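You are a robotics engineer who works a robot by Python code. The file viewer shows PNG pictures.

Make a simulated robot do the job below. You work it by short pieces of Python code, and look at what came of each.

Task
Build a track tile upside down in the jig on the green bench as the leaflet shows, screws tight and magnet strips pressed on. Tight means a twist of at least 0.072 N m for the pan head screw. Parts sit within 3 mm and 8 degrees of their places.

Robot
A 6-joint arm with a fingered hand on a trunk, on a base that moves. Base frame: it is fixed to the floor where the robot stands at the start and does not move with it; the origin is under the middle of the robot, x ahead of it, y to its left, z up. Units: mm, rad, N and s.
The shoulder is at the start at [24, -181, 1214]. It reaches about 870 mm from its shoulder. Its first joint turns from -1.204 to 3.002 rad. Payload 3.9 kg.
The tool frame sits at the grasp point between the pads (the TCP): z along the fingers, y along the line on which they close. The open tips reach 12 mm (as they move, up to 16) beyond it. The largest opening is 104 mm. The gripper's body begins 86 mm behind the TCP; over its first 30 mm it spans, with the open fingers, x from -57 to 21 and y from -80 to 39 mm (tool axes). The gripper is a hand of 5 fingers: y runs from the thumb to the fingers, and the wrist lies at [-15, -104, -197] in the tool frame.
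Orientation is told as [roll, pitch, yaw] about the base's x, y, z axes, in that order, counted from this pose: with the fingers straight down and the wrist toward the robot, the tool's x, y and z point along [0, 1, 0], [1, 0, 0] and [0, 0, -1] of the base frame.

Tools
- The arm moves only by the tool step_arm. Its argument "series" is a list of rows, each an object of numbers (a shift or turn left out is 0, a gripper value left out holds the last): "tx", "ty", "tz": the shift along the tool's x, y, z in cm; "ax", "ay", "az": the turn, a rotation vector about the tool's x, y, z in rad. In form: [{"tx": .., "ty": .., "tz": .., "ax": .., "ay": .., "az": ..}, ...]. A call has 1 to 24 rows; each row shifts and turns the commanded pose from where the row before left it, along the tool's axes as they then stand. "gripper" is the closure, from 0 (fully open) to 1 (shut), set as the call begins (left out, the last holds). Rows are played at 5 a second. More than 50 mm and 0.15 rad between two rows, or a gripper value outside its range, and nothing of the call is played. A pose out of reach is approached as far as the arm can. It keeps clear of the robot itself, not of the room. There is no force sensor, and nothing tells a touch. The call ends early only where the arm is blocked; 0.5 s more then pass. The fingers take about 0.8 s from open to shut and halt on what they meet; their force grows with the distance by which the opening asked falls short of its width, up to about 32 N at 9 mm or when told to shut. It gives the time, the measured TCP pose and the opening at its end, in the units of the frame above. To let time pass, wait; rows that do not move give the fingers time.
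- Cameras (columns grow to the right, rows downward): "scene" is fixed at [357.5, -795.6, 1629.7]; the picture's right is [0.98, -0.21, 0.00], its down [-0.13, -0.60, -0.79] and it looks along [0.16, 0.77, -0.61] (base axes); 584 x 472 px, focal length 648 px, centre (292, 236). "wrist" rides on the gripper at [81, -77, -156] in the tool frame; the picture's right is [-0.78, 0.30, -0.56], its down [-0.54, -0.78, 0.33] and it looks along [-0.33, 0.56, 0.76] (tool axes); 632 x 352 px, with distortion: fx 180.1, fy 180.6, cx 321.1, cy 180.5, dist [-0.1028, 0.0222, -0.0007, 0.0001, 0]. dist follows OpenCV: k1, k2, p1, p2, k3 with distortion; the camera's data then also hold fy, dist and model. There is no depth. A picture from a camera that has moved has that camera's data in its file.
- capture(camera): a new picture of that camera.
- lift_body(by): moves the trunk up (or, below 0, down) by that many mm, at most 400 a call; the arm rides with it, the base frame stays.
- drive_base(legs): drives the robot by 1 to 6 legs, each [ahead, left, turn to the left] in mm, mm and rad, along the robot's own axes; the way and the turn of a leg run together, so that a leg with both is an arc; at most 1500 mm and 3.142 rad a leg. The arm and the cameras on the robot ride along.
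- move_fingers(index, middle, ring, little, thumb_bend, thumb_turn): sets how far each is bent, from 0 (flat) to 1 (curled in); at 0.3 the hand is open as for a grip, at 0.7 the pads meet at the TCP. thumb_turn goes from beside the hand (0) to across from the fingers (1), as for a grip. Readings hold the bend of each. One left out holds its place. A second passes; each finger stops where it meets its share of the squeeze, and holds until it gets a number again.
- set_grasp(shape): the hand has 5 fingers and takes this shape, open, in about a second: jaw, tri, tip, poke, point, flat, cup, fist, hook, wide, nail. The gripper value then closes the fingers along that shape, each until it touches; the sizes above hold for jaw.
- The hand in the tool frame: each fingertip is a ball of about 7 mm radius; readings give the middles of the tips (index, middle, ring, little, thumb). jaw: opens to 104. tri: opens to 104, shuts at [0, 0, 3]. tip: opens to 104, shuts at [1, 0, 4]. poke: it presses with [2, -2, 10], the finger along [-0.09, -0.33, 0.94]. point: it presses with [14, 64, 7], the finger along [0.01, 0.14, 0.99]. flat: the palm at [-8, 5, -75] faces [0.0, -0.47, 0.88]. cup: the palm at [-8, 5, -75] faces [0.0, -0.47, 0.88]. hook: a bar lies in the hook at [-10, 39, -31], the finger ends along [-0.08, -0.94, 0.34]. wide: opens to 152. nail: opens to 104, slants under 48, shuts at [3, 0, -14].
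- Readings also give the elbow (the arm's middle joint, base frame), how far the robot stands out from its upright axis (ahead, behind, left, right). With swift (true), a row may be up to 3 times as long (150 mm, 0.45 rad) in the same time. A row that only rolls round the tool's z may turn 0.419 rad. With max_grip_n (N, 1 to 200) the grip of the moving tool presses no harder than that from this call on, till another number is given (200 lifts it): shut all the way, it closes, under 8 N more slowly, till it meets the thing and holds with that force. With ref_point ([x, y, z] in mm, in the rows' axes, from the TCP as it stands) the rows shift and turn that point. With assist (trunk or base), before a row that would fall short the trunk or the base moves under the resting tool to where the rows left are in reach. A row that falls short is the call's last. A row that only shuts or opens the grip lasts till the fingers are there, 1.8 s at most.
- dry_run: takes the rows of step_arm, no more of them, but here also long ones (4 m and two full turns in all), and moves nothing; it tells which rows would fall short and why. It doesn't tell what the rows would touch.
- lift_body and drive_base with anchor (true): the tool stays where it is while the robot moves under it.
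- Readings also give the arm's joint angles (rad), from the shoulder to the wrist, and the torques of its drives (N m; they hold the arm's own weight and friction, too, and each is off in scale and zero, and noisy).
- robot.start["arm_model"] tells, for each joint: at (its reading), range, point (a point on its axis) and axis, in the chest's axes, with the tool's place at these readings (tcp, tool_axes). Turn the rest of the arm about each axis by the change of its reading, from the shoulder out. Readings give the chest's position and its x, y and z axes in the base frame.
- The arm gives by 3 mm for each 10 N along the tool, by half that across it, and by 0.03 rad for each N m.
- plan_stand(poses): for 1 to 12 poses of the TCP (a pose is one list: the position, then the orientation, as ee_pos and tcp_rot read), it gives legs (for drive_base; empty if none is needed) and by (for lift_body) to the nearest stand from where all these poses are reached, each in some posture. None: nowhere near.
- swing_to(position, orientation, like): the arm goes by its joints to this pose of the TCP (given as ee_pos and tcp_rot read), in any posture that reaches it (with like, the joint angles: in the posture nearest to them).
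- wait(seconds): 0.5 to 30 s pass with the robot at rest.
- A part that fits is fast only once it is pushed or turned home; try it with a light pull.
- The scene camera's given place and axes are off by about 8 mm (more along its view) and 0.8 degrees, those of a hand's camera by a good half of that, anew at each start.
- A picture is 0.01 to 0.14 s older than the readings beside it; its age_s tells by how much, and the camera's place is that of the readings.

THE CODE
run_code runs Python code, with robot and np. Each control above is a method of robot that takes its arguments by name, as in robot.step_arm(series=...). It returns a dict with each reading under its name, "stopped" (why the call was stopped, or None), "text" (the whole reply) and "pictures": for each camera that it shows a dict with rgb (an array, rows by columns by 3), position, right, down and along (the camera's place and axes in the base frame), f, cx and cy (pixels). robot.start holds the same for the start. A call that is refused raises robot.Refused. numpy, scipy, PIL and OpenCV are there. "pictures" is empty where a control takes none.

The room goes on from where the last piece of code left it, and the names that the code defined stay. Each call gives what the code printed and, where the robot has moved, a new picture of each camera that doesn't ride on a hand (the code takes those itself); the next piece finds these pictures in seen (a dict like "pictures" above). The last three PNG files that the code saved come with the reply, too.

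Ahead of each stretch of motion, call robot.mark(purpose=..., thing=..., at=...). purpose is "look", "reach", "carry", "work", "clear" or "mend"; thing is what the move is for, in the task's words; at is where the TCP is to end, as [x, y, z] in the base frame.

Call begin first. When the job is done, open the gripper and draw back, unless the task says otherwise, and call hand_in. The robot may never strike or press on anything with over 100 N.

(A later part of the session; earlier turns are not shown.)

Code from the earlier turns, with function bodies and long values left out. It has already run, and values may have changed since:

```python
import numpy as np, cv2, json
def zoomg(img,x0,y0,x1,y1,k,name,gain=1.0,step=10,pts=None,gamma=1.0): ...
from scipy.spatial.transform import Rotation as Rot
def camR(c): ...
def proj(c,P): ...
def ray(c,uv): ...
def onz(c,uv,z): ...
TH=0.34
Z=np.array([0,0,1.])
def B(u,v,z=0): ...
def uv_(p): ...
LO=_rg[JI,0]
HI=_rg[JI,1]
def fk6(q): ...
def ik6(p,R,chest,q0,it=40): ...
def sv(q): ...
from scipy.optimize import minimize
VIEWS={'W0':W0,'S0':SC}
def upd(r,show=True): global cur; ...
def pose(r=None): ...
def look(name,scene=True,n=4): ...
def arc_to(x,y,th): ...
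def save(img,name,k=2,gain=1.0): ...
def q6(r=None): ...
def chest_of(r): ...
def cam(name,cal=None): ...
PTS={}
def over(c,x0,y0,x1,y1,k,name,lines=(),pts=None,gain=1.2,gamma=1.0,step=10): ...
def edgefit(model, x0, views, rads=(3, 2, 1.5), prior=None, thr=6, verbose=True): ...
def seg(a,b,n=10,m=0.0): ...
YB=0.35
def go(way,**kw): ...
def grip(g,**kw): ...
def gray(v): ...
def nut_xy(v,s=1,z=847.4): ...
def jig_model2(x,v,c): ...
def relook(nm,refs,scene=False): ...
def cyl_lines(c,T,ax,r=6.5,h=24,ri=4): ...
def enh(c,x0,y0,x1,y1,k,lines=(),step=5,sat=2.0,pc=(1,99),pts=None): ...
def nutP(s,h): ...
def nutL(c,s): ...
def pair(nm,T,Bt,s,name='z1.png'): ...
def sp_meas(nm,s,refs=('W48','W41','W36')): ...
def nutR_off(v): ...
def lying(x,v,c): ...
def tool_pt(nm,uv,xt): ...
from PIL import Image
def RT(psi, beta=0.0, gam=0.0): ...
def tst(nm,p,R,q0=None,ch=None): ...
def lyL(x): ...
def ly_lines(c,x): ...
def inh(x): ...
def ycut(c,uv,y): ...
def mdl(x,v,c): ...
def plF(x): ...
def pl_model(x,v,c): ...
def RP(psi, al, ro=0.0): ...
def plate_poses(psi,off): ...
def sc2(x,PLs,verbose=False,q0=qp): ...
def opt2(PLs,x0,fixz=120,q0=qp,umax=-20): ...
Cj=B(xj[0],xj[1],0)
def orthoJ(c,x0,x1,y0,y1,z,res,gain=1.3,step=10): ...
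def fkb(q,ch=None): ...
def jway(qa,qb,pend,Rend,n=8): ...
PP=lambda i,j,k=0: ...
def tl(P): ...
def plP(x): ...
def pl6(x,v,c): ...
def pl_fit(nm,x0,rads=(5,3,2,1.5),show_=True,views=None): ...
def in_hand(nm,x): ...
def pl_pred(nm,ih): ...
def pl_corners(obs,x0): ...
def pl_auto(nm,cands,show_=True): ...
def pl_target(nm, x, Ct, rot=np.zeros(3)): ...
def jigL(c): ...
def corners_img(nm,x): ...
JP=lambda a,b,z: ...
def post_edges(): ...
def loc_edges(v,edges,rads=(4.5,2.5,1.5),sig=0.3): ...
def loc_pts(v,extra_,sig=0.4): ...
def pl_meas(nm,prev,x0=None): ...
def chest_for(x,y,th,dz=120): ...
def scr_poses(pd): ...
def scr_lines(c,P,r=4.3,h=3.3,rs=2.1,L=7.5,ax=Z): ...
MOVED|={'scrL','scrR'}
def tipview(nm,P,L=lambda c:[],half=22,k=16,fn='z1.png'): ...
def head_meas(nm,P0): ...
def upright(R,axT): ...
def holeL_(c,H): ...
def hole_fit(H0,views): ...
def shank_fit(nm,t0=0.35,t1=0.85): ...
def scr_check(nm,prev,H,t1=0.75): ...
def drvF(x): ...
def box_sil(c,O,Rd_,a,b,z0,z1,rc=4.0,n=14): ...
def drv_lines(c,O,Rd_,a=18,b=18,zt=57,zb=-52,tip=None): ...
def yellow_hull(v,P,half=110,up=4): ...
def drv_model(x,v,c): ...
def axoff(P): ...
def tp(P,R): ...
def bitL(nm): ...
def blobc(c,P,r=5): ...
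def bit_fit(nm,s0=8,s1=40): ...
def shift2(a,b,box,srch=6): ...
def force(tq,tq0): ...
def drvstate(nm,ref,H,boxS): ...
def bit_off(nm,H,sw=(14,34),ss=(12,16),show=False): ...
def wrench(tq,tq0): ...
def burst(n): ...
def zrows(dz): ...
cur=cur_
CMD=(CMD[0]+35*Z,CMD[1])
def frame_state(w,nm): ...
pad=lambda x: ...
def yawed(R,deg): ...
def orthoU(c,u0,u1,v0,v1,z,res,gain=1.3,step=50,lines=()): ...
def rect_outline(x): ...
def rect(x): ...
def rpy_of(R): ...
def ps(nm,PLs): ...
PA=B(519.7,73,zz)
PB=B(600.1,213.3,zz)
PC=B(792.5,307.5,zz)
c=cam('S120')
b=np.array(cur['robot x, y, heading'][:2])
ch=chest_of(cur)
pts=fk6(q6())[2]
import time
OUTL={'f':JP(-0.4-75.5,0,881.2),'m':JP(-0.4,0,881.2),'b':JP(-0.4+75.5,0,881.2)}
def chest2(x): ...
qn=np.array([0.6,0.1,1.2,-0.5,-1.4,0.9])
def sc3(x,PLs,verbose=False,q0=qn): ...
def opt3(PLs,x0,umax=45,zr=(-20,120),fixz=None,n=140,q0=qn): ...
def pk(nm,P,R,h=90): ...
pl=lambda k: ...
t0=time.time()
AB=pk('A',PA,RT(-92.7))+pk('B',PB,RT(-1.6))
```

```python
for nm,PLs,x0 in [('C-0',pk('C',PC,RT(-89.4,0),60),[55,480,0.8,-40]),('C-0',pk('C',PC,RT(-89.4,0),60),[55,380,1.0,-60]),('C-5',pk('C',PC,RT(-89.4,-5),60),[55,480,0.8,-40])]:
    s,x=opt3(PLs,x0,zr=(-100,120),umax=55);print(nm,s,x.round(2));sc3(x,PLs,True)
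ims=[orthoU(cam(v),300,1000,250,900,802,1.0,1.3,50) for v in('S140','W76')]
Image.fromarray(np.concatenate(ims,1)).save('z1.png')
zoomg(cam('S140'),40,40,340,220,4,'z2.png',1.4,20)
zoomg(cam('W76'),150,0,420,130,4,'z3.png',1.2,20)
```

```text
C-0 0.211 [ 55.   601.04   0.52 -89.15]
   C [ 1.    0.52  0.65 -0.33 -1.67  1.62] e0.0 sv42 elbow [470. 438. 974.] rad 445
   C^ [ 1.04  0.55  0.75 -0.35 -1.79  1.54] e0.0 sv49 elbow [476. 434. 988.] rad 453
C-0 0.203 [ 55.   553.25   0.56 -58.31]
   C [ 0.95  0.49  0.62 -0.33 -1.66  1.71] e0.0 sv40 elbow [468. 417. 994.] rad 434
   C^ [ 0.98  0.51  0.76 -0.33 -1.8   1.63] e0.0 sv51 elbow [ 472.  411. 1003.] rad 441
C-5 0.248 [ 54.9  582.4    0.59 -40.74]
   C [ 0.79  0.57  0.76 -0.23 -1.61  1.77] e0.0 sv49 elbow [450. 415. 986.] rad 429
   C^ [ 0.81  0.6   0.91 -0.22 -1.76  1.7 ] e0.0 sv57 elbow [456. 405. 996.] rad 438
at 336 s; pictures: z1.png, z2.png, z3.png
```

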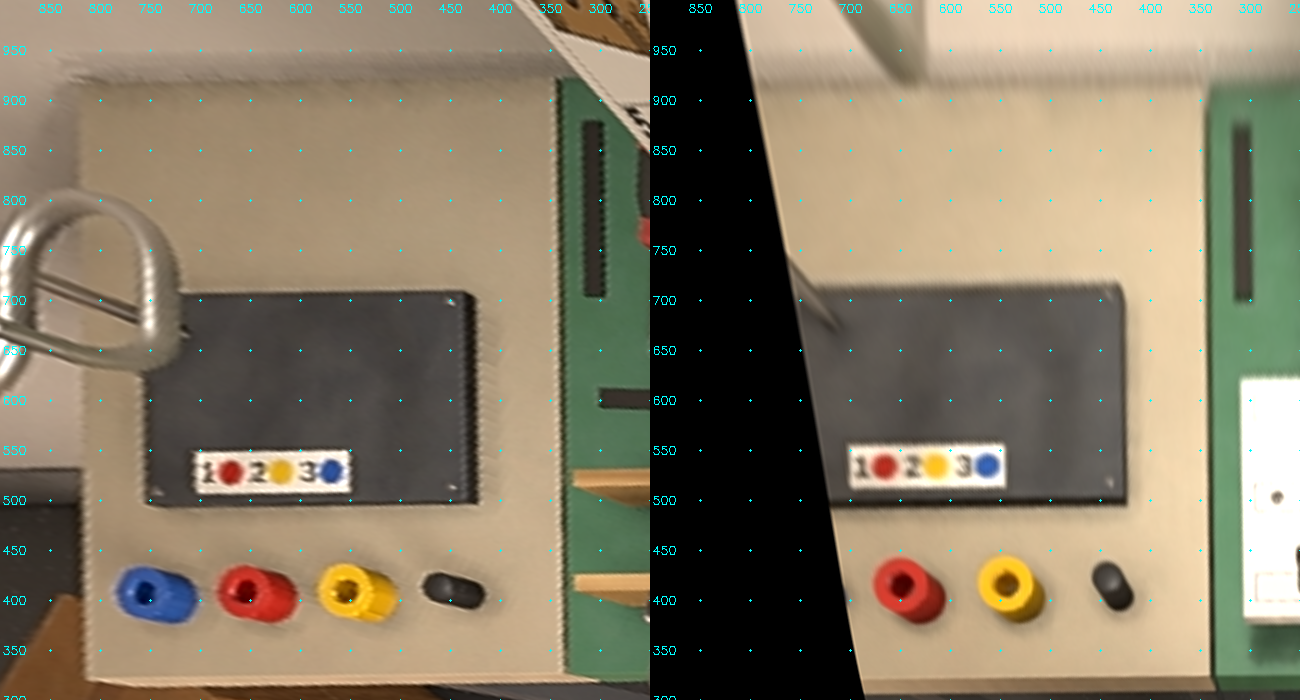

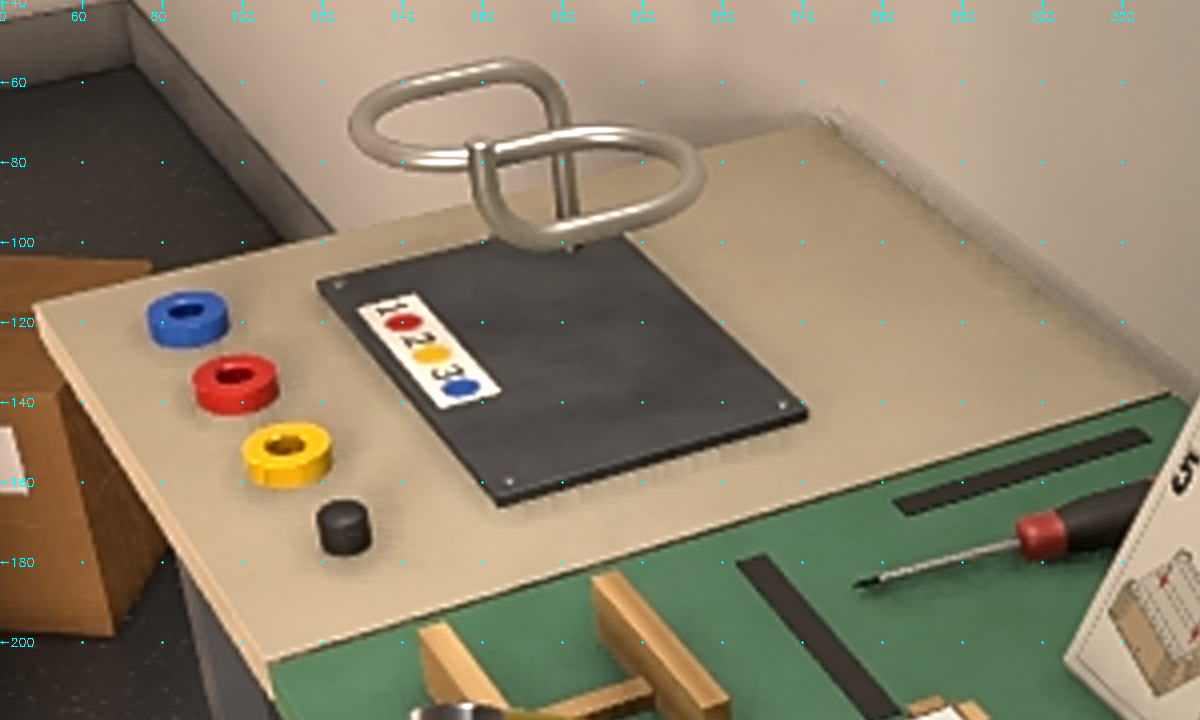

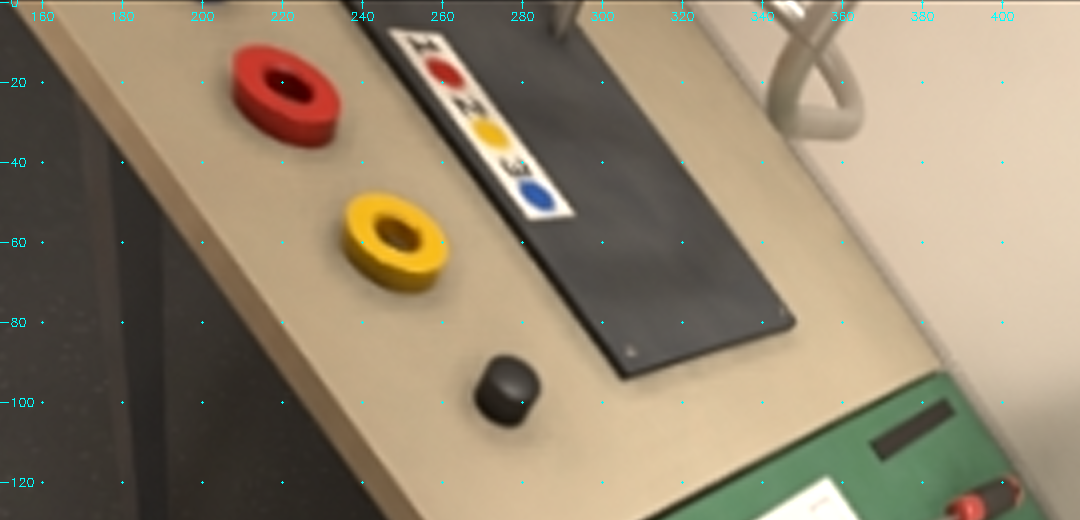

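```python
def armpts(q,ch):
    return [uv_(ch[0]+ch[1]@k) for k in fk6(q)[2]]
def leaf_clear(q,ch):
    P=armpts(q,ch);pts=np.concatenate([seg(P[2],P[3],6),seg(P[3],P[4],10),seg(P[4],P[5],4)])
    a,b,c_=np.array([703,120,805.]),np.array([859,129,1063.]),np.array([710,-299,804.])
    G=np.array([a+s*(b-a)+t*(c_-a) for s in np.linspace(0,1,30) for t in np.linspace(0,1,30)])
    return np.linalg.norm(pts[:,None]-G[None],axis=2).min()
qC=np.array([0.5,0.98,0.9,1.41,-1.26,-1.09])
for beta in(0,5):
  for x in([45,176,1.12,-20],[45,220,1.05,-40],[45,260,1.0,-40],[45,300,0.95,-40],[45,260,1.1,-40],[45,260,1.0,-70],[45,320,1.0,-60],[45,360,0.9,-60]):
    ch=chest2(x);q,e=ik6(PC,RT(90.6,beta),ch,qC,40);q2,e2=ik6(PC+90*Z,RT(90.6,beta),ch,q,40)
    print(beta,x,q.round(2),'e%.1f sv%d / e%.1f sv%d'%(e,sv(q),e2,sv(q2)),armpts(q,ch)[2].round(),'leaf',round(leaf_clear(q,ch)),round(leaf_clear(q2,ch)))
```

```text
0 [45, 176, 1.12, -20] [ 0.51  0.97  0.89  1.4  -1.26 -1.09] e0.0 sv33 / e0.0 sv35 [ 513.  100. 1043.] leaf 76 93
0 [45, 220, 1.05, -40] [ 0.5   1.    0.97  1.44 -1.31 -1.08] e0.0 sv36 / e0.0 sv35 [ 509.  106. 1028.] leaf 76 93
0 [45, 260, 1.0, -40] [ 0.51  1.    0.96  1.45 -1.35 -1.14] e0.0 sv35 / e0.0 sv34 [ 504.  124. 1029.] leaf 77 93
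0 [45, 300, 0.95, -40] [ 0.55  0.99  0.91  1.44 -1.39 -1.2 ] e0.0 sv33 / e0.0 sv34 [ 499.  148. 1030.] leaf 77 93
0 [45, 260, 1.1, -40] [ 0.2   1.21  1.02  1.77 -1.18 -1.14] e0.0 sv30 / e0.0 sv13 [ 515.  105. 1064.] leaf 76 93
0 [45, 260, 1.0, -70] [ 0.47  1.07  1.06  1.52 -1.35 -1.06] e0.0 sv36 / e0.0 sv32 [ 507.  107. 1012.] leaf 76 93
0 [45, 320, 1.0, -60] [ 0.3   1.19  1.01  1.72 -1.29 -1.18] e0.0 sv30 / e0.0 sv19 [ 504.  132. 1044.] leaf 77 93
0 [45, 360, 0.9, -60] [ 0.55  1.05  0.91  1.51 -1.45 -1.26] e0.0 sv30 / e0.0 sv30 [ 495.  173. 1025.] leaf 77 93
5 [45, 176, 1.12, -20] [ 0.35  1.02  1.07  1.44 -1.13 -1.02] e0.0 sv41 / e0.0 sv34 [ 508.   69. 1041.] leaf 80 103
5 [45, 220, 1.05, -40] [ 0.35  1.06  1.13  1.49 -1.17 -1.03] e0.0 sv41 / e0.0 sv32 [ 503.   76. 1029.] leaf 81 103
5 [45, 260, 1.0, -40] [ 0.35  1.06  1.12  1.51 -1.2  -1.09] e0.0 sv41 / e0.0 sv32 [ 496.   94. 1030.] leaf 81 103
5 [45, 300, 0.95, -40] [ 0.38  1.05  1.09  1.52 -1.25 -1.16] e0.0 sv39 / e0.0 sv32 [ 489.  115. 1031.] leaf 81 103
5 [45, 260, 1.1, -40] [-0.01  1.31  1.16  1.9  -0.97 -1.13] e0.0 sv29 / e29.2 sv9 [ 514.   80. 1089.] leaf 81 128
5 [45, 260, 1.0, -70] [ 0.31  1.14  1.2   1.59 -1.19 -1.02] e0.0 sv38 / e0.0 sv26 [ 501.   78. 1020.] leaf 81 103
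5 [45, 320, 1.0, -60] [ 0.09  1.29  1.15  1.87 -1.08 -1.18] e0.0 sv29 / e10.2 sv5 [ 499.  104. 1068.] leaf 81 106
5 [45, 360, 0.9, -60] [ 0.35  1.14  1.08  1.63 -1.28 -1.22] e0.0 sv35 / e0.0 sv26 [ 483.  139. 1031.] leaf 81 103
at 336 s; pictures: none, as the robot has not moved
```

```python
cs=cam('S140')
# wire centre line in the scene picture (front loop)
wire=np.array([(160,76),(161,88),(166,96),(176,98.5),(190,96.5),(203,93),(211,88),(213,82),(208,76.5),(198,73.5),(187,73),(175,75)])
views=[k for k in VIEWS if k[0]=='W' and k[-1].isdigit() and k[1].isdigit()]
P0=B(600,560,950)
for k in views:
    c=cam(k);q=(P0-c['position'])@camR(c)
    if q[2]>0 and np.hypot(q[0],q[1])/q[2]<1.7:
        uv=proj(c,P0)[0]
        if 5<uv[0]<400 and 5<uv[1]<345: print(k,uv.round(),end='; ')
for k,fn in(('W77','z1.png'),('W76','z2.png')):
    c=cam(k);m=proj(c,P0)[0].astype(int)
    L=[proj(c,np.array([onz(cs,w,z) for w in wire])) for z in(880,920,960,1000)]
    over(c,max(0,m[0]-90),max(0,m[1]-70),m[0]+90,min(352,m[1]+70),6,fn,L,gain=1.1)
for z in(880,920,960,1000): print(z,np.array([uv_(onz(cs,w,z)) for w in wire])[:,:2].round().tolist())
```

```text
W2 [220.  28.]; 880 [[619.0, 738.0], [594.0, 667.0], [588.0, 617.0], [604.0, 592.0], [640.0, 585.0], [678.0, 587.0], [708.0, 604.0], [728.0, 635.0], [731.0, 673.0], [715.0, 704.0], [690.0, 721.0], [657.0, 725.0]]
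920 [[590.0, 653.0], [566.0, 586.0], [561.0, 538.0], [577.0, 514.0], [610.0, 508.0], [646.0, 510.0], [675.0, 526.0], [694.0, 555.0], [696.0, 591.0], [681.0, 620.0], [658.0, 637.0], [626.0, 640.0]]
960 [[561.0, 568.0], [539.0, 504.0], [534.0, 460.0], [549.0, 437.0], [580.0, 431.0], [614.0, 433.0], [641.0, 448.0], [659.0, 475.0], [662.0, 509.0], [647.0, 537.0], [625.0, 552.0], [595.0, 556.0]]
1000 [[533.0, 482.0], [512.0, 423.0], [506.0, 381.0], [521.0, 359.0], [551.0, 354.0], [582.0, 356.0], [608.0, 370.0], [625.0, 395.0], [627.0, 427.0], [614.0, 453.0], [593.0, 468.0], [564.0, 471.0]]
at 336 s; pictures: z1.png, z2.png
```

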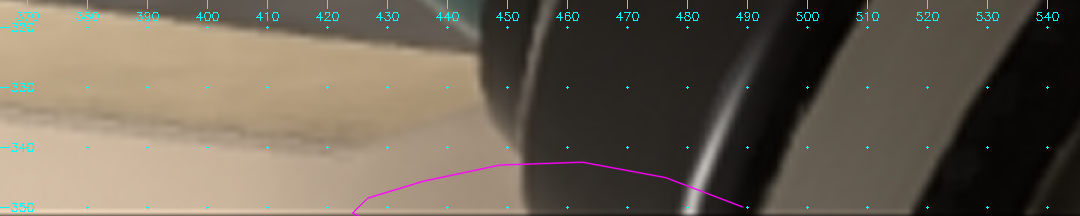

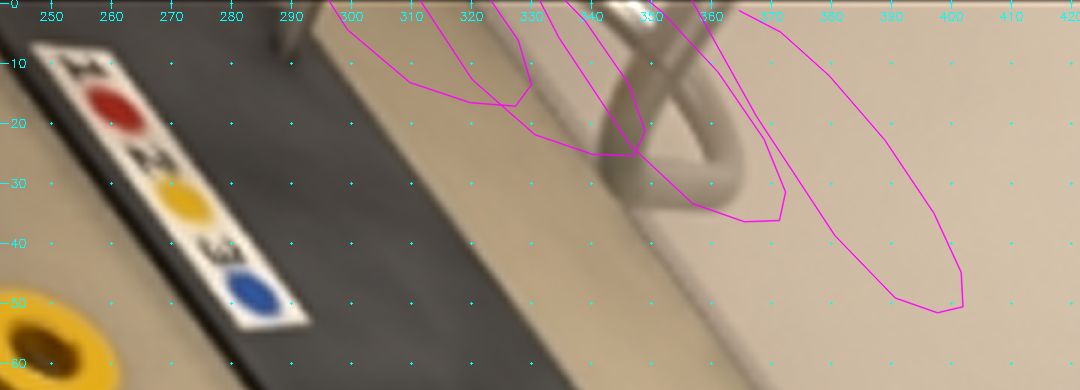

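```python
WIRE=np.array([uv_(onz(cs,w,z)) for w,z in zip(wire,[1000,972,950,943,943,943,943,945,948,950,950,950])]);print(WIRE.round().tolist())
def wire_clear(q,ch):
    P=armpts(q,ch);pts=np.concatenate([seg(P[1],P[2],6),seg(P[2],P[3],6),seg(P[3],P[4],14),seg(P[4],P[5],4)])
    return np.linalg.norm(pts[:,None]-WIRE[None],axis=2).min()
qC2=np.array([0.92,0.63,0.4,-0.2,-1.61,1.95])
for beta in(0,-5):
  for x in([50,400,0.9,-20],[50,400,0.9,-50],[50,350,1.0,-20],[50,350,0.9,-20],[50,300,1.0,-20],[50,420,0.8,-20],[50,450,0.8,-20],[50,450,0.9,-20],[50,400,1.0,-20],[50,400,1.1,-20],[50,400,1.0,10]):
    ch=chest2(x);q,e=ik6(PC,RT(-89.4,beta),ch,qC2,40);q2,e2=ik6(PC+70*Z,RT(-89.4,beta),ch,q,40)
    print(beta,x,q.round(2),'e%.1f sv%d / e%.1f sv%d q5 %.2f'%(e,sv(q),e2,sv(q2),q2[4]),armpts(q,ch)[2].round(),armpts(q,ch)[3].round(),'wire',round(wire_clear(q,ch)),round(wire_clear(q2,ch)))
```

```text
[[533.0, 482.0, 1000.0], [531.0, 480.0, 972.0], [540.0, 479.0, 950.0], [560.0, 470.0, 943.0], [593.0, 464.0, 943.0], [627.0, 466.0, 943.0], [655.0, 481.0, 943.0], [672.0, 505.0, 945.0], [672.0, 534.0, 948.0], [656.0, 558.0, 950.0], [633.0, 573.0, 950.0], [603.0, 577.0, 950.0]]
0 [50, 400, 0.9, -20] [ 0.71  0.63  0.77 -0.1  -1.8   1.97] e0.0 sv44 / e0.0 sv52 q5 -1.99 [ 476.  334. 1002.] [568. 365. 971.] wire 94 121
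0 [50, 400, 0.9, -50] [ 0.69  0.66  0.9  -0.07 -1.91  1.95] e0.0 sv50 / e18.3 sv53 q5 -2.01 [480. 323. 972.] [573. 358. 951.] wire 94 116
0 [50, 350, 1.0, -20] [ 0.67  0.67  0.8  -0.03 -1.85  2.04] e0.0 sv43 / e10.4 sv49 q5 -2.01 [ 483.  310. 1001.] [573. 347. 972.] wire 104 133
0 [50, 350, 0.9, -20] [ 0.85  0.53  0.62 -0.21 -1.77  2.  ] e0.0 sv37 / e0.0 sv51 q5 -1.97 [ 479.  330. 1017.] [567. 363. 981.] wire 97 124
0 [50, 300, 1.0, -20] [ 0.84  0.57  0.61 -0.16 -1.8   2.06] e0.0 sv34 / e0.0 sv48 q5 -2.01 [ 484.  311. 1020.] [571. 350. 983.] wire 105 133
0 [50, 420, 0.8, -20] [ 0.83  0.53  0.64 -0.23 -1.73  1.92] e0.0 sv39 / e0.0 sv52 q5 -1.92 [ 473.  356. 1014.] [564. 381. 978.] wire 86 109
0 [50, 450, 0.8, -20] [ 0.77  0.58  0.7  -0.17 -1.73  1.89] e0.0 sv42 / e0.0 sv52 q5 -1.92 [ 471.  362. 1008.] [564. 385. 975.] wire 82 106
0 [50, 450, 0.9, -20] [ 0.59  0.72  0.87  0.02 -1.8   1.96] e0.0 sv45 / e0.0 sv47 q5 -1.98 [474. 340. 998.] [568. 367. 970.] wire 92 123
0 [50, 400, 1.0, -20] [ 0.51  0.78  0.93  0.12 -1.86  2.05] e0.0 sv44 / e10.7 sv43 q5 -2.01 [482. 309. 998.] [574. 345. 972.] wire 105 138
0 [50, 400, 1.1, -20] [ 0.25  0.96  1.08  0.44 -1.87  2.21] e0.0 sv36 / e0.0 sv25 q5 -1.99 [ 494.  277. 1016.] [582. 319. 989.] wire 123 170
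0 [50, 400, 1.0, 10] [ 0.56  0.72  0.78  0.06 -1.76  2.05] e0.0 sv39 / e0.0 sv44 q5 -1.96 [ 478.  327. 1026.] [569. 357. 990.] wire 103 140
-5 [50, 400, 0.9, -20] [ 0.61  0.64  0.92 -0.07 -1.81  2.05] e0.0 sv54 / e0.0 sv56 q5 -1.99 [465. 315. 986.] [556. 351. 960.] wire 96 124
-5 [50, 400, 0.9, -50] [ 0.6   0.68  1.03 -0.04 -1.91  2.03] e0.0 sv56 / e17.2 sv56 q5 -2.01 [470. 305. 959.] [562. 344. 942.] wire 97 120
-5 [50, 350, 1.0, -20] [ 0.57  0.68  0.95 -0.   -1.86  2.13] e0.0 sv51 / e9.7 sv53 q5 -2.01 [474. 290. 987.] [562. 333. 962.] wire 106 135
-5 [50, 350, 0.9, -20] [ 0.74  0.54  0.79 -0.19 -1.8   2.06] e0.0 sv50 / e0.0 sv59 q5 -1.98 [466. 311. 994.] [555. 350. 965.] wire 97 124
-5 [50, 300, 1.0, -20] [ 0.72  0.57  0.79 -0.14 -1.83  2.13] e0.0 sv47 / e2.1 sv56 q5 -2.01 [473. 292. 997.] [560. 336. 967.] wire 105 132
-5 [50, 420, 0.8, -20] [ 0.72  0.54  0.81 -0.21 -1.75  1.98] e0.0 sv52 / e0.0 sv61 q5 -1.93 [459. 338. 992.] [551. 369. 963.] wire 87 111
-5 [50, 450, 0.8, -20] [ 0.66  0.59  0.87 -0.14 -1.75  1.97] e0.0 sv53 / e0.0 sv59 q5 -1.92 [457. 343. 988.] [551. 371. 961.] wire 85 110
-5 [50, 450, 0.9, -20] [ 0.48  0.75  1.01  0.06 -1.8   2.05] e0.0 sv51 / e0.0 sv48 q5 -1.97 [463. 318. 987.] [555. 351. 963.] wire 96 129
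-5 [50, 400, 1.0, -20] [ 0.41  0.8   1.06  0.16 -1.86  2.16] e0.0 sv49 / e5.7 sv43 q5 -2.01 [474. 287. 990.] [563. 329. 966.] wire 108 143
-5 [50, 400, 1.1, -20] [ 0.12  1.    1.2   0.5  -1.84  2.34] e0.0 sv37 / e0.0 sv19 q5 -1.90 [ 490.  252. 1021.] [575. 301. 993.] wire 124 168
-5 [50, 400, 1.0, 10] [ 0.44  0.74  0.93  0.09 -1.76  2.15] e0.0 sv48 / e0.0 sv47 q5 -1.95 [ 468.  303. 1014.] [557. 339. 981.] wire 106 144
at 336 s; pictures: none, as the robot has not moved
```

```python
for x in([45,400,0.9,0],[30,400,0.9,0],[45,400,0.9,-10],[30,400,0.9,-10],[45,420,0.9,-10],[30,420,0.9,-10],[45,420,0.87,-10],[45,420,0.93,-10]):
    ch=chest2(x);q,e=ik6(PC,RT(-89.4,0),ch,qC2,40);q2,e2=ik6(PC+70*Z,RT(-89.4,0),ch,q,40)
    print(x,q.round(2),'e%.1f sv%d / e%.1f sv%d q5 %.2f'%(e,sv(q),e2,sv(q2),q2[4]),armpts(q,ch)[2].round(),'wire',round(wire_clear(q,ch)),round(wire_clear(q2,ch)))
PLs=AB+pl('b')+pl('m')+pl('f')
for fz in(-10,40,90):
    s,x=opt3(PLs,[-30,430,-0.06,fz],fixz=fz,umax=45,n=90);print(s,x.round(2));sc3(x,PLs,True)
```

```text
[45, 400, 0.9, 0] [ 0.78  0.6   0.59 -0.15 -1.69  1.98] e0.0 sv33 / e0.0 sv47 q5 -1.91 [ 475.  351. 1033.] wire 94 124
[30, 400, 0.9, 0] [ 1.02  0.58  0.19 -0.28 -1.48  1.98] e0.0 sv3 / e0.0 sv38 q5 -1.82 [ 481.  385. 1085.] wire 92 116
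[45, 400, 0.9, -10] [ 0.76  0.61  0.66 -0.13 -1.73  1.97] e0.0 sv37 / e0.0 sv49 q5 -1.94 [ 474.  345. 1020.] wire 93 122
[30, 400, 0.9, -10] [ 0.92  0.6   0.39 -0.22 -1.6   1.96] e0.0 sv18 / e0.0 sv40 q5 -1.85 [ 475.  371. 1052.] wire 91 116
[45, 420, 0.9, -10] [ 0.71  0.65  0.71 -0.09 -1.74  1.96] e0.0 sv39 / e0.0 sv48 q5 -1.94 [ 473.  348. 1016.] wire 91 121
[30, 420, 0.9, -10] [ 0.85  0.63  0.47 -0.17 -1.62  1.94] e0.0 sv23 / e0.0 sv41 q5 -1.86 [ 472.  372. 1042.] wire 88 115
[45, 420, 0.87, -10] [ 0.76  0.61  0.65 -0.14 -1.71  1.94] e0.0 sv37 / e0.0 sv49 q5 -1.92 [ 473.  354. 1020.] wire 89 117
[45, 420, 0.93, -10] [ 0.65  0.69  0.76 -0.03 -1.76  1.97] e0.0 sv40 / e0.0 sv47 q5 -1.96 [ 474.  341. 1012.] wire 94 126
0.263 [-77.43 407.41  -0.05 -10.  ]
   A [ 0.91 -0.06  0.65 -0.68 -1.54  1.64] e0.0 sv54 elbow [ 207.  229. 1011.] rad 336
   A^ [ 0.94 -0.06  0.88 -0.69 -1.74  1.48] e0.0 sv73 elbow [ 214.  230. 1021.] rad 341
   B [ 0.82 -0.13  0.91 -0.12 -1.04  0.06] e0.0 sv80 elbow [190. 253. 991.] rad 309
   B^ [ 0.88 -0.14  1.11 -0.12 -1.29  0.04] e0.0 sv95 elbow [ 201.  256. 1006.] rad 317
   b [ 0.97  0.43  0.86  0.49 -1.2  -0.37] e0.0 sv52 elbow [ 187.   73. 1048.] rad 426
   b^ [ 1.01  0.45  0.94  0.48 -1.32 -0.33] e0.0 sv58 elbow [ 192.   68. 1060.] rad 433
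   m [ 0.62  0.59  1.37  0.65 -1.33 -0.17] e0.0 sv81 elbow [101.  32. 992.] rad 416
   m^ [ 0.68  0.62  1.43  0.67 -1.44 -0.14] e0.0 sv78 elbow [ 111.   24. 1007.] rad 427
   f [ 0.28  0.85  1.71  0.85 -1.24  0.05] e0.0 sv64 elbow [   3.  -27. 1001.] rad 442
   f^ [ 0.33  0.92  1.77  0.92 -1.32  0.11] e0.0 sv54 elbow [   7.  -43. 1024.] rad 458
0.272 [-39.89 423.88  -0.07  40.  ]
   A [ 0.77 -0.04  0.69 -0.68 -1.46  1.66] e0.0 sv58 elbow [ 211.  238. 1033.] rad 312
   A^ [ 0.78 -0.05  0.97 -0.68 -1.69  1.48] e0.0 sv81 elbow [ 213.  240. 1036.] rad 313
   B [ 0.69 -0.11  0.95 -0.1  -0.96  0.02] e0.0 sv84 elbow [ 192.  263. 1015.] rad 282
   B^ [ 0.72 -0.13  1.19 -0.1  -1.24  0.  ] e0.0 sv103 elbow [ 199.  267. 1022.] rad 286
   b [ 0.84  0.45  0.88  0.56 -1.13 -0.41] e0.0 sv54 elbow [ 190.   80. 1074.] rad 413
   b^ [ 0.86  0.48  1.    0.55 -1.26 -0.35] e0.0 sv63 elbow [ 189.   73. 1080.] rad 419
   m [ 0.49  0.61  1.36  0.7  -1.22 -0.22] e0.0 sv81 elbow [  97.   42. 1028.] rad 406
   m^ [ 0.52  0.66  1.45  0.73 -1.32 -0.16] e0.0 sv79 elbow [ 100.   29. 1041.] rad 419
   f [ 0.13  0.86  1.68  0.88 -1.09 -0.  ] e0.0 sv68 elbow [  -2.  -12. 1047.] rad 438
   f^ [ 0.14  0.97  1.76  0.95 -1.14  0.08] e0.0 sv54 elbow [  -5.  -34. 1077.] rad 459
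0.27 [-17.48 421.7   -0.05  90.  ]
   A [ 0.69 -0.02  0.63 -0.67 -1.37  1.74] e0.0 sv53 elbow [ 217.  236. 1069.] rad 299
   A^ [ 0.66 -0.02  0.99 -0.66 -1.63  1.55] e0.0 sv83 elbow [ 209.  237. 1062.] rad 292
   B [ 0.6  -0.09  0.9  -0.1  -0.84  0.05] e0.0 sv78 elbow [ 195.  259. 1050.] rad 268
   B^ [ 0.59 -0.1   1.21 -0.09 -1.14  0.02] e0.0 sv101 elbow [ 194.  263. 1050.] rad 264
   b [ 0.7   0.48  0.89  0.62 -1.03 -0.41] e0.0 sv55 elbow [ 188.   77. 1102.] rad 402
   b^ [ 0.69  0.52  1.05  0.61 -1.17 -0.33] e0.0 sv66 elbow [ 182.   67. 1104.] rad 407
   m [ 0.34  0.64  1.35  0.74 -1.08 -0.21] e0.0 sv79 elbow [  90.   38. 1067.] rad 399
   m^ [ 0.34  0.7   1.47  0.77 -1.18 -0.13] e0.0 sv79 elbow [  87.   21. 1081.] rad 414
   f [-0.03  0.87  1.65  0.87 -0.93  0.  ] e0.0 sv71 elbow [  -4.  -13. 1095.] rad 435
   f^ [-0.07  1.02  1.76  0.94 -0.95  0.12] e0.0 sv54 elbow [ -10.  -42. 1134.] rad 463
at 336 s; pictures: none, as the robot has not moved
```

```python
Rt_=RT(-38,0,0);Ptr=B(640,-457,1075)
tst('travel',Ptr,Rt_)
robot.mark(purpose='clear',thing='power driver',at=list(Ptr))
grip(0.3,n=3)
look('141',n=2)
go([(CMD[0]+78*Z,CMD[1]),(Ptr,Rt_)],v=30,blend=14)
look('142',n=2)
a=zoomg(VIEWS['S115'],480,220,570,340,6,None,1.4);b=zoomg(VIEWS['S141'],480,220,570,340,6,None,1.4);c=zoomg(VIEWS['S142'],480,220,570,340,6,None,1.4)
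Image.fromarray(np.concatenate([a,b,c],1)).save('z1.png')
```

```text
travel [ 640. -457. 1075.] q [-0.16  1.32  2.04  0.81 -1.96  2.2 ] e55.0 sv3 elbow [ 451. -689. 1253.] wrist [ 549. -405. 1272.] cam [ 629. -346. 1231.]
t 338.1 stop None pos [877.9, -107.7, 987.4] uv [ 791.7 -394.3  987.4] rpy [-0.052, 0.009, -0.289] open 71.4
   q [0.768, 0.654, 0.0, 0.726, -0.173, -1.464, 1.29] tq [14.46, 14.34, 0.89, 4.67, -1.89, 0.19, 0.2] elbow uv [ 423. -470. 1170.]
   tips [[9.0, 43.0, 3.6], [-8.7, 43.0, 3.2], [-25.2, -7.1, -56.2], [-36.6, -7.7, -61.8], [0.3, -43.3, 3.4]] [0.42, 0.42, 0.95, 0.96, 0.43, 0.99]
t 340.9 stop None pos [771.5, -203.9, 1071.3] uv [ 659.3 -449.5 1071.3] rpy [-0.008, 0.002, -0.319] open 70.8
   q [-0.183, 1.412, 0.0, 1.934, 0.812, -1.812, 2.11] tq [7.24, 21.06, 1.07, 0.06, -2.0, -0.29, 0.1] elbow uv [ 457. -690. 1282.]
   err uvz [19.3  7.5 -3.7] rot mrad [-5.1  6.5  4.2]
at 341 s; pictures: scene, z1.png
```

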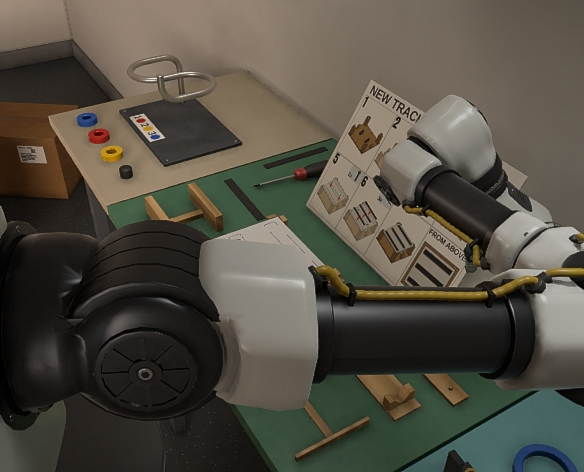

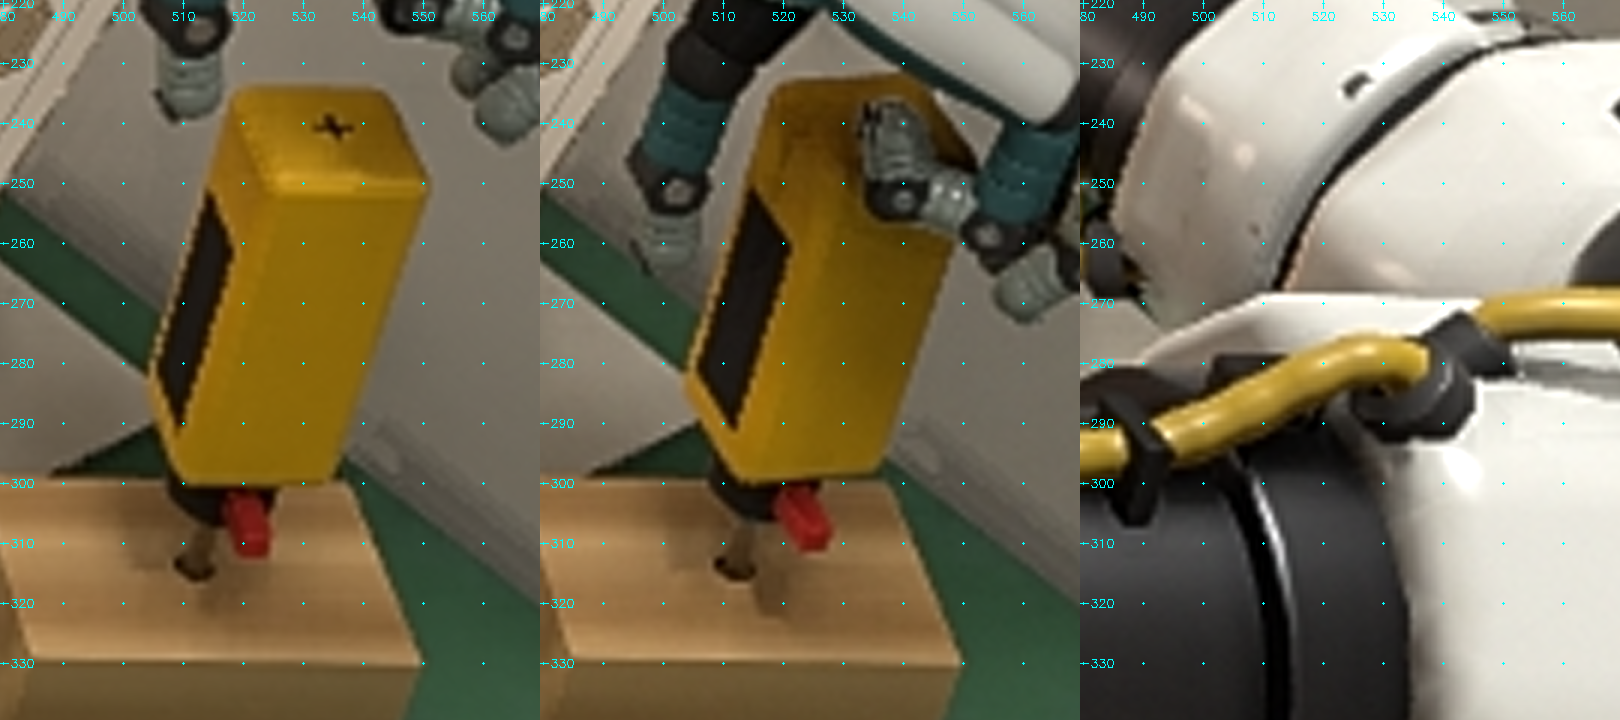

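```python
print(cur['text'])
save(VIEWS['W142']['rgb'],'z1.png',2,1.2)
xs=[50,420,0.9]
b=B(xs[0],xs[1]);leg=arc_to(b[0],b[1],TH+xs[2]);print(leg)
q=q6()
x0,y0,t0=cur['robot x, y, heading']
for f in np.linspace(0,1,6):
    a=leg[2]*f;Vm=np.array([[np.sin(a),-(1-np.cos(a))],[1-np.cos(a),np.sin(a)]])/a if f>0 else np.eye(2)
    d=Rot.from_euler('z',t0).as_matrix()[:2,:2]@Vm@np.array(leg[:2])*f
    ch=chest_for(x0+d[0],y0+d[1],t0+a,120);print(uv_(np.array([x0+d[0],y0+d[1],0])).round(),'tcp',uv_(fkb(q,ch)[0]).round(),'elbow',armpts(q,ch)[2].round(),'wrist',armpts(q,ch)[4].round())
ch=chest2([50,420,0.9,-12]);print(uv_(fkb(q,ch)[0]).round(),[k.round() for k in armpts(q,ch)])
```

```text
time: 340.9
ee_pos: [771.5, -203.9, 1071.3]
tcp_rot: [-0.008, 0.002, -0.319]
opening: 70.8
shape: tri
bend: [0.42, 0.42, 0.95, 0.96, 0.43, 0.99]
fingertips: [[9.0, 43.0, 3.6], [-8.7, 43.0, 3.2], [-24.4, -7.6, -54.5], [-36.6, -7.7, -61.8], [0.3, -43.3, 3.4]]
joint angles: [-0.183, 1.412, 0.0, 1.934, 0.812, -1.812, 2.11]
joint torques: [7.24, 21.06, 1.07, 0.06, -2.0, -0.29, 0.1]
elbow: [660.8, -498.4, 1282.0]
out of reach, approached as far as the arm can: row 10 (row 10: the arm can't take that pose from this posture; short by 14.0 mm and 0.0 rad)
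joints allow a turn about the tool's z of: [1.745, 0.0]
trunk travel left (down, up): [-440.0, 17.0]
robot x, y, heading: [151.7, -477.0, 1.465]
stands out: [392.0, 325.0, 284.0, 658.0]
chest position: [154.4, -505.9, 1336.8]
chest axes: [[0.1035, 0.9946, -0.0013], [-0.9946, 0.1035, 0.0043], [0.0044, 0.0009, 1.0]]
[817.2632241091353, 432.3973445298711, -0.2250000000000001]
[ -16. -500.    0.] tcp [ 651. -454. 1076.] elbow [ 452. -696. 1282.] wrist [ 559. -401. 1273.]
[ -19. -315.    0.] tcp [ 649. -299. 1076.] elbow [ 439. -532. 1282.] wrist [ 560. -242. 1273.]
[ -15. -131.    0.] tcp [ 654. -145. 1076.] elbow [ 434. -368. 1282.] wrist [ 567.  -83. 1273.]
[-1. 54.  0.] tcp [ 666.   10. 1076.] elbow [ 436. -203. 1282.] wrist [ 582.   75. 1273.]
[ 20. 238.   0.] tcp [ 685.  164. 1076.] elbow [ 445.  -39. 1282.] wrist [ 604.  233. 1273.]
[ 50. 420.   0.] tcp [ 710.  316. 1076.] elbow [ 462.  125. 1282.] wrist [ 633.  389. 1273.]
[715. 320. 925.] [array([ 153.,  372., 1205.]), array([ 207.,  329., 1205.]), array([ 474.,  138., 1148.]), array([ 530.,  219., 1125.]), array([ 644.,  402., 1121.]), array([ 664.,  374., 1078.])]
at 341 s; pictures: z1.png
```

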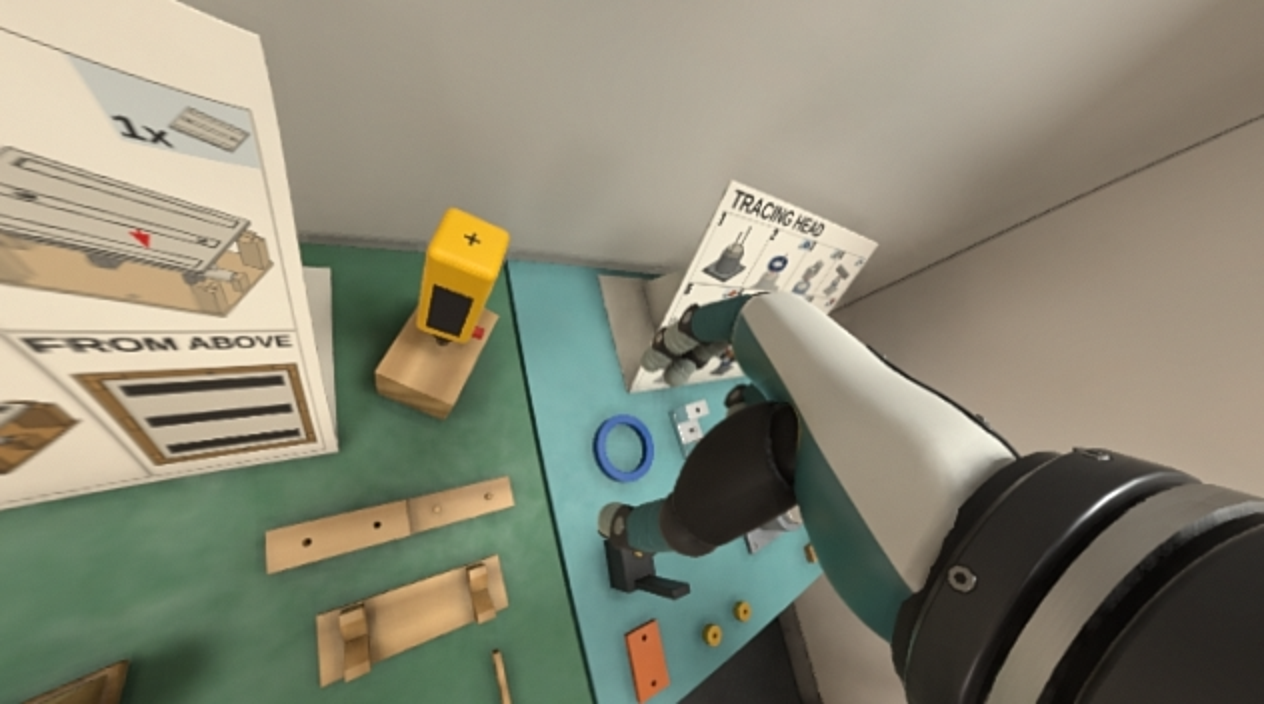

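```python
robot.mark(purpose='reach',thing='far magnet strip',at=list(PC))
r=robot.drive_base(legs=[leg]);upd(r);CMD=pose()
x,y,t=cur['robot x, y, heading'];print(uv_(np.array([x,y,0])),t-TH,r['stopped'])
look('143')
save(VIEWS['W143']['rgb'],'z1.png',2,1.2)
```

```text
t 346.4 stop None pos [592.6, 518.0, 1069.7] uv [ 731.4  290.7 1069.7] rpy [-0.009, -0.001, -0.566] open 70.8
   q [-0.185, 1.412, 0.0, 1.932, 0.81, -1.81, 2.108] tq [6.85, 21.86, 0.86, -0.13, -1.83, -0.32, 0.14] elbow uv [ 476.  104. 1279.]
[ 64.75 402.55   0.  ] 0.887 None
at 346 s; pictures: scene, z1.png
```

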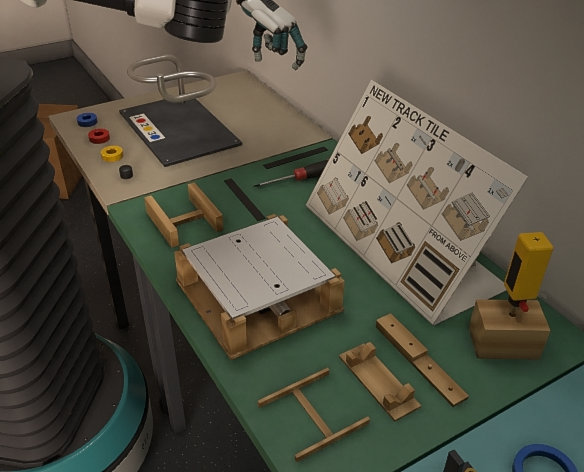

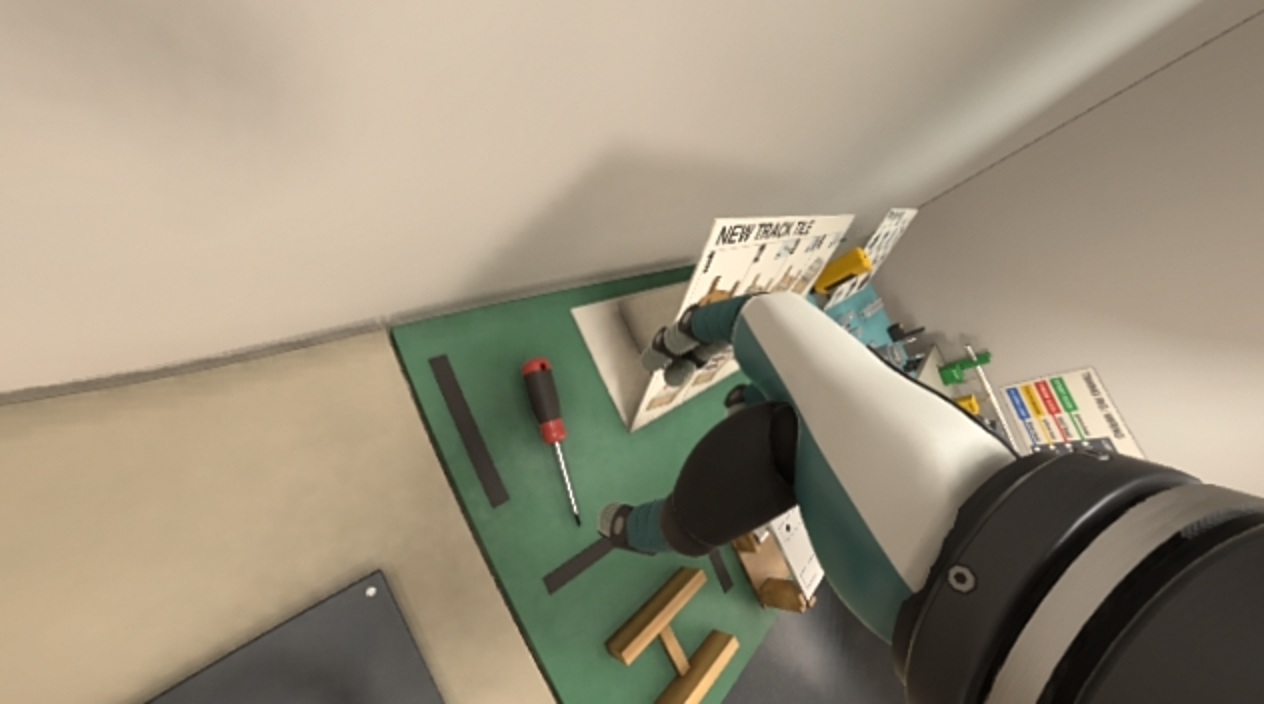

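```python
for dz in(40,30,20,10,0):
    x=[64.75,402.55,0.887,dz]
    ch=chest2(x);q,e=ik6(PC,RT(-89.4,0),ch,qC2,40);q2,e2=ik6(PC+70*Z,RT(-89.4,0),ch,q,40)
    print(x,q.round(2),'e%.1f sv%d / e%.1f sv%d q5 %.2f'%(e,sv(q),e2,sv(q2),q2[4]),armpts(q,ch)[2].round(),'wire',round(wire_clear(q,ch)),round(wire_clear(q2,ch)))
print([ (k,uv_(PTS[k]).round()) for k in PTS if uv_(PTS[k])[1]>50 and k not in MOVED])
```

```text
[64.75, 402.55, 0.887, 40] [ 0.72  0.55  0.55 -0.16 -1.62  2.03] e0.0 sv31 / e0.0 sv51 q5 -1.87 [ 479.  351. 1059.] wire 101 134
[64.75, 402.55, 0.887, 30] [ 0.7   0.56  0.63 -0.14 -1.67  2.02] e0.0 sv36 / e0.0 sv52 q5 -1.90 [ 478.  344. 1045.] wire 99 133
[64.75, 402.55, 0.887, 20] [ 0.68  0.57  0.7  -0.12 -1.72  2.01] e0.0 sv41 / e0.0 sv54 q5 -1.93 [ 477.  338. 1032.] wire 98 131
[64.75, 402.55, 0.887, 10] [ 0.66  0.59  0.76 -0.11 -1.76  2.  ] e0.0 sv45 / e0.0 sv54 q5 -1.96 [ 477.  333. 1020.] wire 98 129
[64.75, 402.55, 0.887, 0] [ 0.65  0.6   0.81 -0.09 -1.8   2.  ] e0.0 sv48 / e0.0 sv55 q5 -1.99 [ 478.  328. 1009.] wire 97 127
[('sdtip', array([637., 237., 808.])), ('bsL', array([508., 433., 812.])), ('bsR', array([691., 435., 812.])), ('#L4', array([ 822.,   75., 1010.])), ('#L35', array([732.,  99., 855.])), ('sAfl', array([608.,  79., 802.])), ('sAfr', array([607.,  59., 802.]))]
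at 346 s; pictures: none, as the robot has not moved
```

```python
r=robot.lift_body(by=-95);upd(r);print(r['stopped'],cur['chest position'],cur['chest axes'])
r=robot.set_grasp(shape='nail');upd(r);CMD=pose();print(cur['fingertips'],cur['bend'],cur['opening'])
look('144')
save(VIEWS['W144']['rgb'],'z1.png',2,1.2)
ch=chest_of(cur);RC=RT(-89.35,0)
q,e=ik6(PC,RC,ch,qC2,40);q2,e2=ik6(PC+50*Z,RC,ch,q,40);print(q,e,sv(q),q2,e2,sv(q2))
way=jway(q6(),q2,PC+50*Z,RC,8)
for p_,R_ in way: print(uv_(p_).round(),uv_(p_+R_@np.array([81,-77,-156.])).round())
for t in np.linspace(0,1,6): print(round(wire_clear(q6()+(q2-q6())*t,ch)),end=' ')
```

```text
t 348.1 stop None pos [592.4, 516.8, 964.3] uv [730.8 289.7 964.3] rpy [-0.038, -0.006, -0.567] open 70.8
   q [-0.141, 1.36, 0.0, 1.929, 0.766, -1.85, 2.07] tq [6.95, 20.62, 0.97, 0.93, -1.94, -0.41, 0.14] elbow uv [ 478.  113. 1169.]
None [-76.6, 382.2, 1241.7] [[0.3437, 0.9385, -0.0341], [-0.9389, 0.344, 0.004], [0.0155, 0.0306, 0.9994]]
t 349.0 stop None pos [592.5, 516.6, 963.8] uv [730.9 289.4 963.8] rpy [-0.038, -0.005, -0.565] open 100.1
   q [-0.147, 1.367, 0.0, 1.929, 0.773, -1.845, 2.075] tq [6.81, 20.99, 0.94, 0.6, -1.85, -0.39, 0.15] elbow uv [ 477.  112. 1171.]
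[[-0.7, 54.6, 3.8], [-8.6, -4.1, -41.7], [-24.4, -7.6, -54.5], [-36.6, -7.7, -61.8], [0.3, -59.3, 2.1]] [0.32, 0.9, 0.95, 0.96, 0.3, 0.98] 100.1
[ 0.7   0.56  0.65 -0.15 -1.69  2.01] 0.00014853878943642281 38.80173698788875 [ 0.66  0.61  0.86 -0.11 -1.86  1.97] 0.0007698431735659947 50.9726156855807
[764. 272. 965.] [ 786.  377. 1125.]
[789. 255. 959.] [ 814.  351. 1124.]
[804. 242. 947.] [ 836.  330. 1114.]
[812. 236. 928.] [ 852.  318. 1097.]
[814. 239. 907.] [ 864.  317. 1075.]
[811. 252. 885.] [ 871.  328. 1051.]
[803. 276. 865.] [ 874.  351. 1027.]
[792. 308. 850.] [ 873.  385. 1006.]
221 247 255 226 178 121
at 349 s; pictures: scene, z1.png
```

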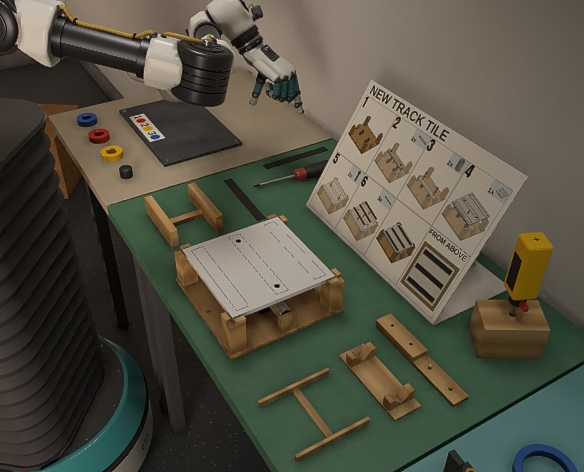

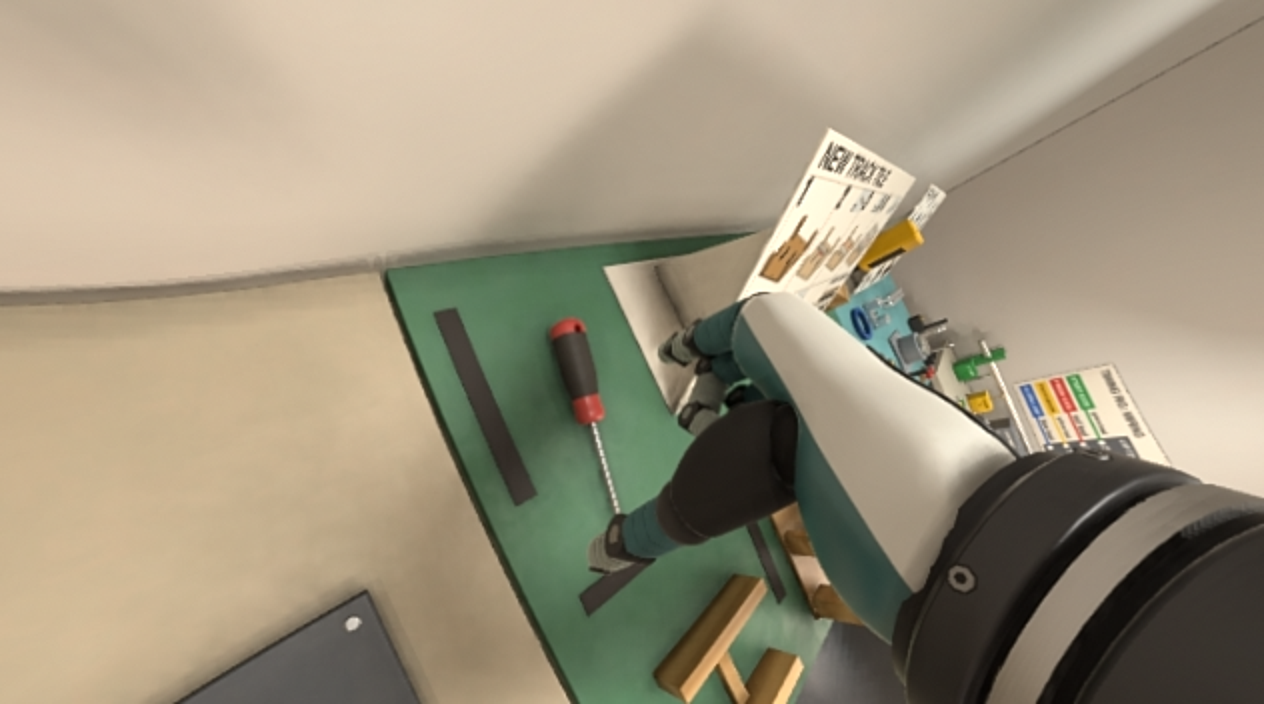

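```python
for v in('W143','W144'):
    x=edgefit(lambda x,v,c:rect([x[0],x[1],801.3,x[2],x[3],x[4]]),[792.5,307.5,0.6,88.3,10.2],[v],rads=(3,2,1.2),thr=3);print(v,x.round(2))
way=[(B(778,298,900),RT(-78)),(PC+45*Z,RC)]
go(way,v=20,w=0.08,dry=True)
```

```text
W143 ['-0.01(24)', '-0.02(6)', '0.01(24)', '0.00(6)']
W143 [791.63 308.34   0.51  88.16  10.21]
W144 ['0.00(24)', '-0.00(6)', '0.00(24)', '0.03(6)']
W144 [791.37 308.51   0.74  88.53  10.32]
[735. 290. 959.] [ 0.02  1.14  1.84  0.55 -1.97  1.9 ] e0.0 sv19 elbow [ 467.  134. 1103.]
[742. 291. 949.] [ 0.14  1.    1.74  0.39 -2.01  1.82] e7.4 sv32 elbow [ 462.  165. 1066.]
[750. 293. 939.] [ 0.22  0.91  1.65  0.27 -2.01  1.78] e12.4 sv41 elbow [ 461.  190. 1047.]
[757. 294. 928.] [ 0.29  0.84  1.55  0.19 -2.01  1.78] e12.1 sv48 elbow [ 461.  212. 1036.]
[764. 296. 918.] [ 0.35  0.79  1.45  0.12 -2.01  1.79] e8.8 sv54 elbow [ 463.  232. 1030.]
[772. 297. 908.] [ 0.42  0.75  1.35  0.06 -2.01  1.81] e3.2 sv58 elbow [ 465.  251. 1027.]
[778. 299. 895.] [ 0.47  0.71  1.24  0.01 -1.99  1.84] e0.0 sv60 elbow [ 468.  270. 1026.]
[783. 302. 880.] [ 0.53  0.67  1.12 -0.03 -1.95  1.88] e0.0 sv60 elbow [ 470.  288. 1027.]
[788. 305. 862.] [ 0.59  0.64  0.99 -0.07 -1.91  1.92] e0.0 sv57 elbow [ 473.  306. 1030.]
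[791. 307. 850.] [ 0.64  0.61  0.89 -0.1  -1.87  1.96] e0.0 sv52 elbow [ 477.  320. 1035.]
[792. 308. 845.] [ 0.66  0.6   0.84 -0.11 -1.85  1.97] e0.0 sv50 elbow [ 478.  326. 1037.]
11 would fall short: row 9, 10, 11 (row 9: joint 1 at its end (1 is at the shoulder); short by 16.0 mm and 0.052 rad; another posture of the arm reaches the last pose; with assist the robot looks for a place from which the rows are in reach)
fingertips at the last pose, as now bent (base frame): [[663.0, 504.0, 840.0], [634.0, 557.0, 886.0], [618.0, 554.0, 899.0], [607.0, 551.0, 906.0], [624.0, 611.0, 842.0]]
at 349 s; pictures: scene
```

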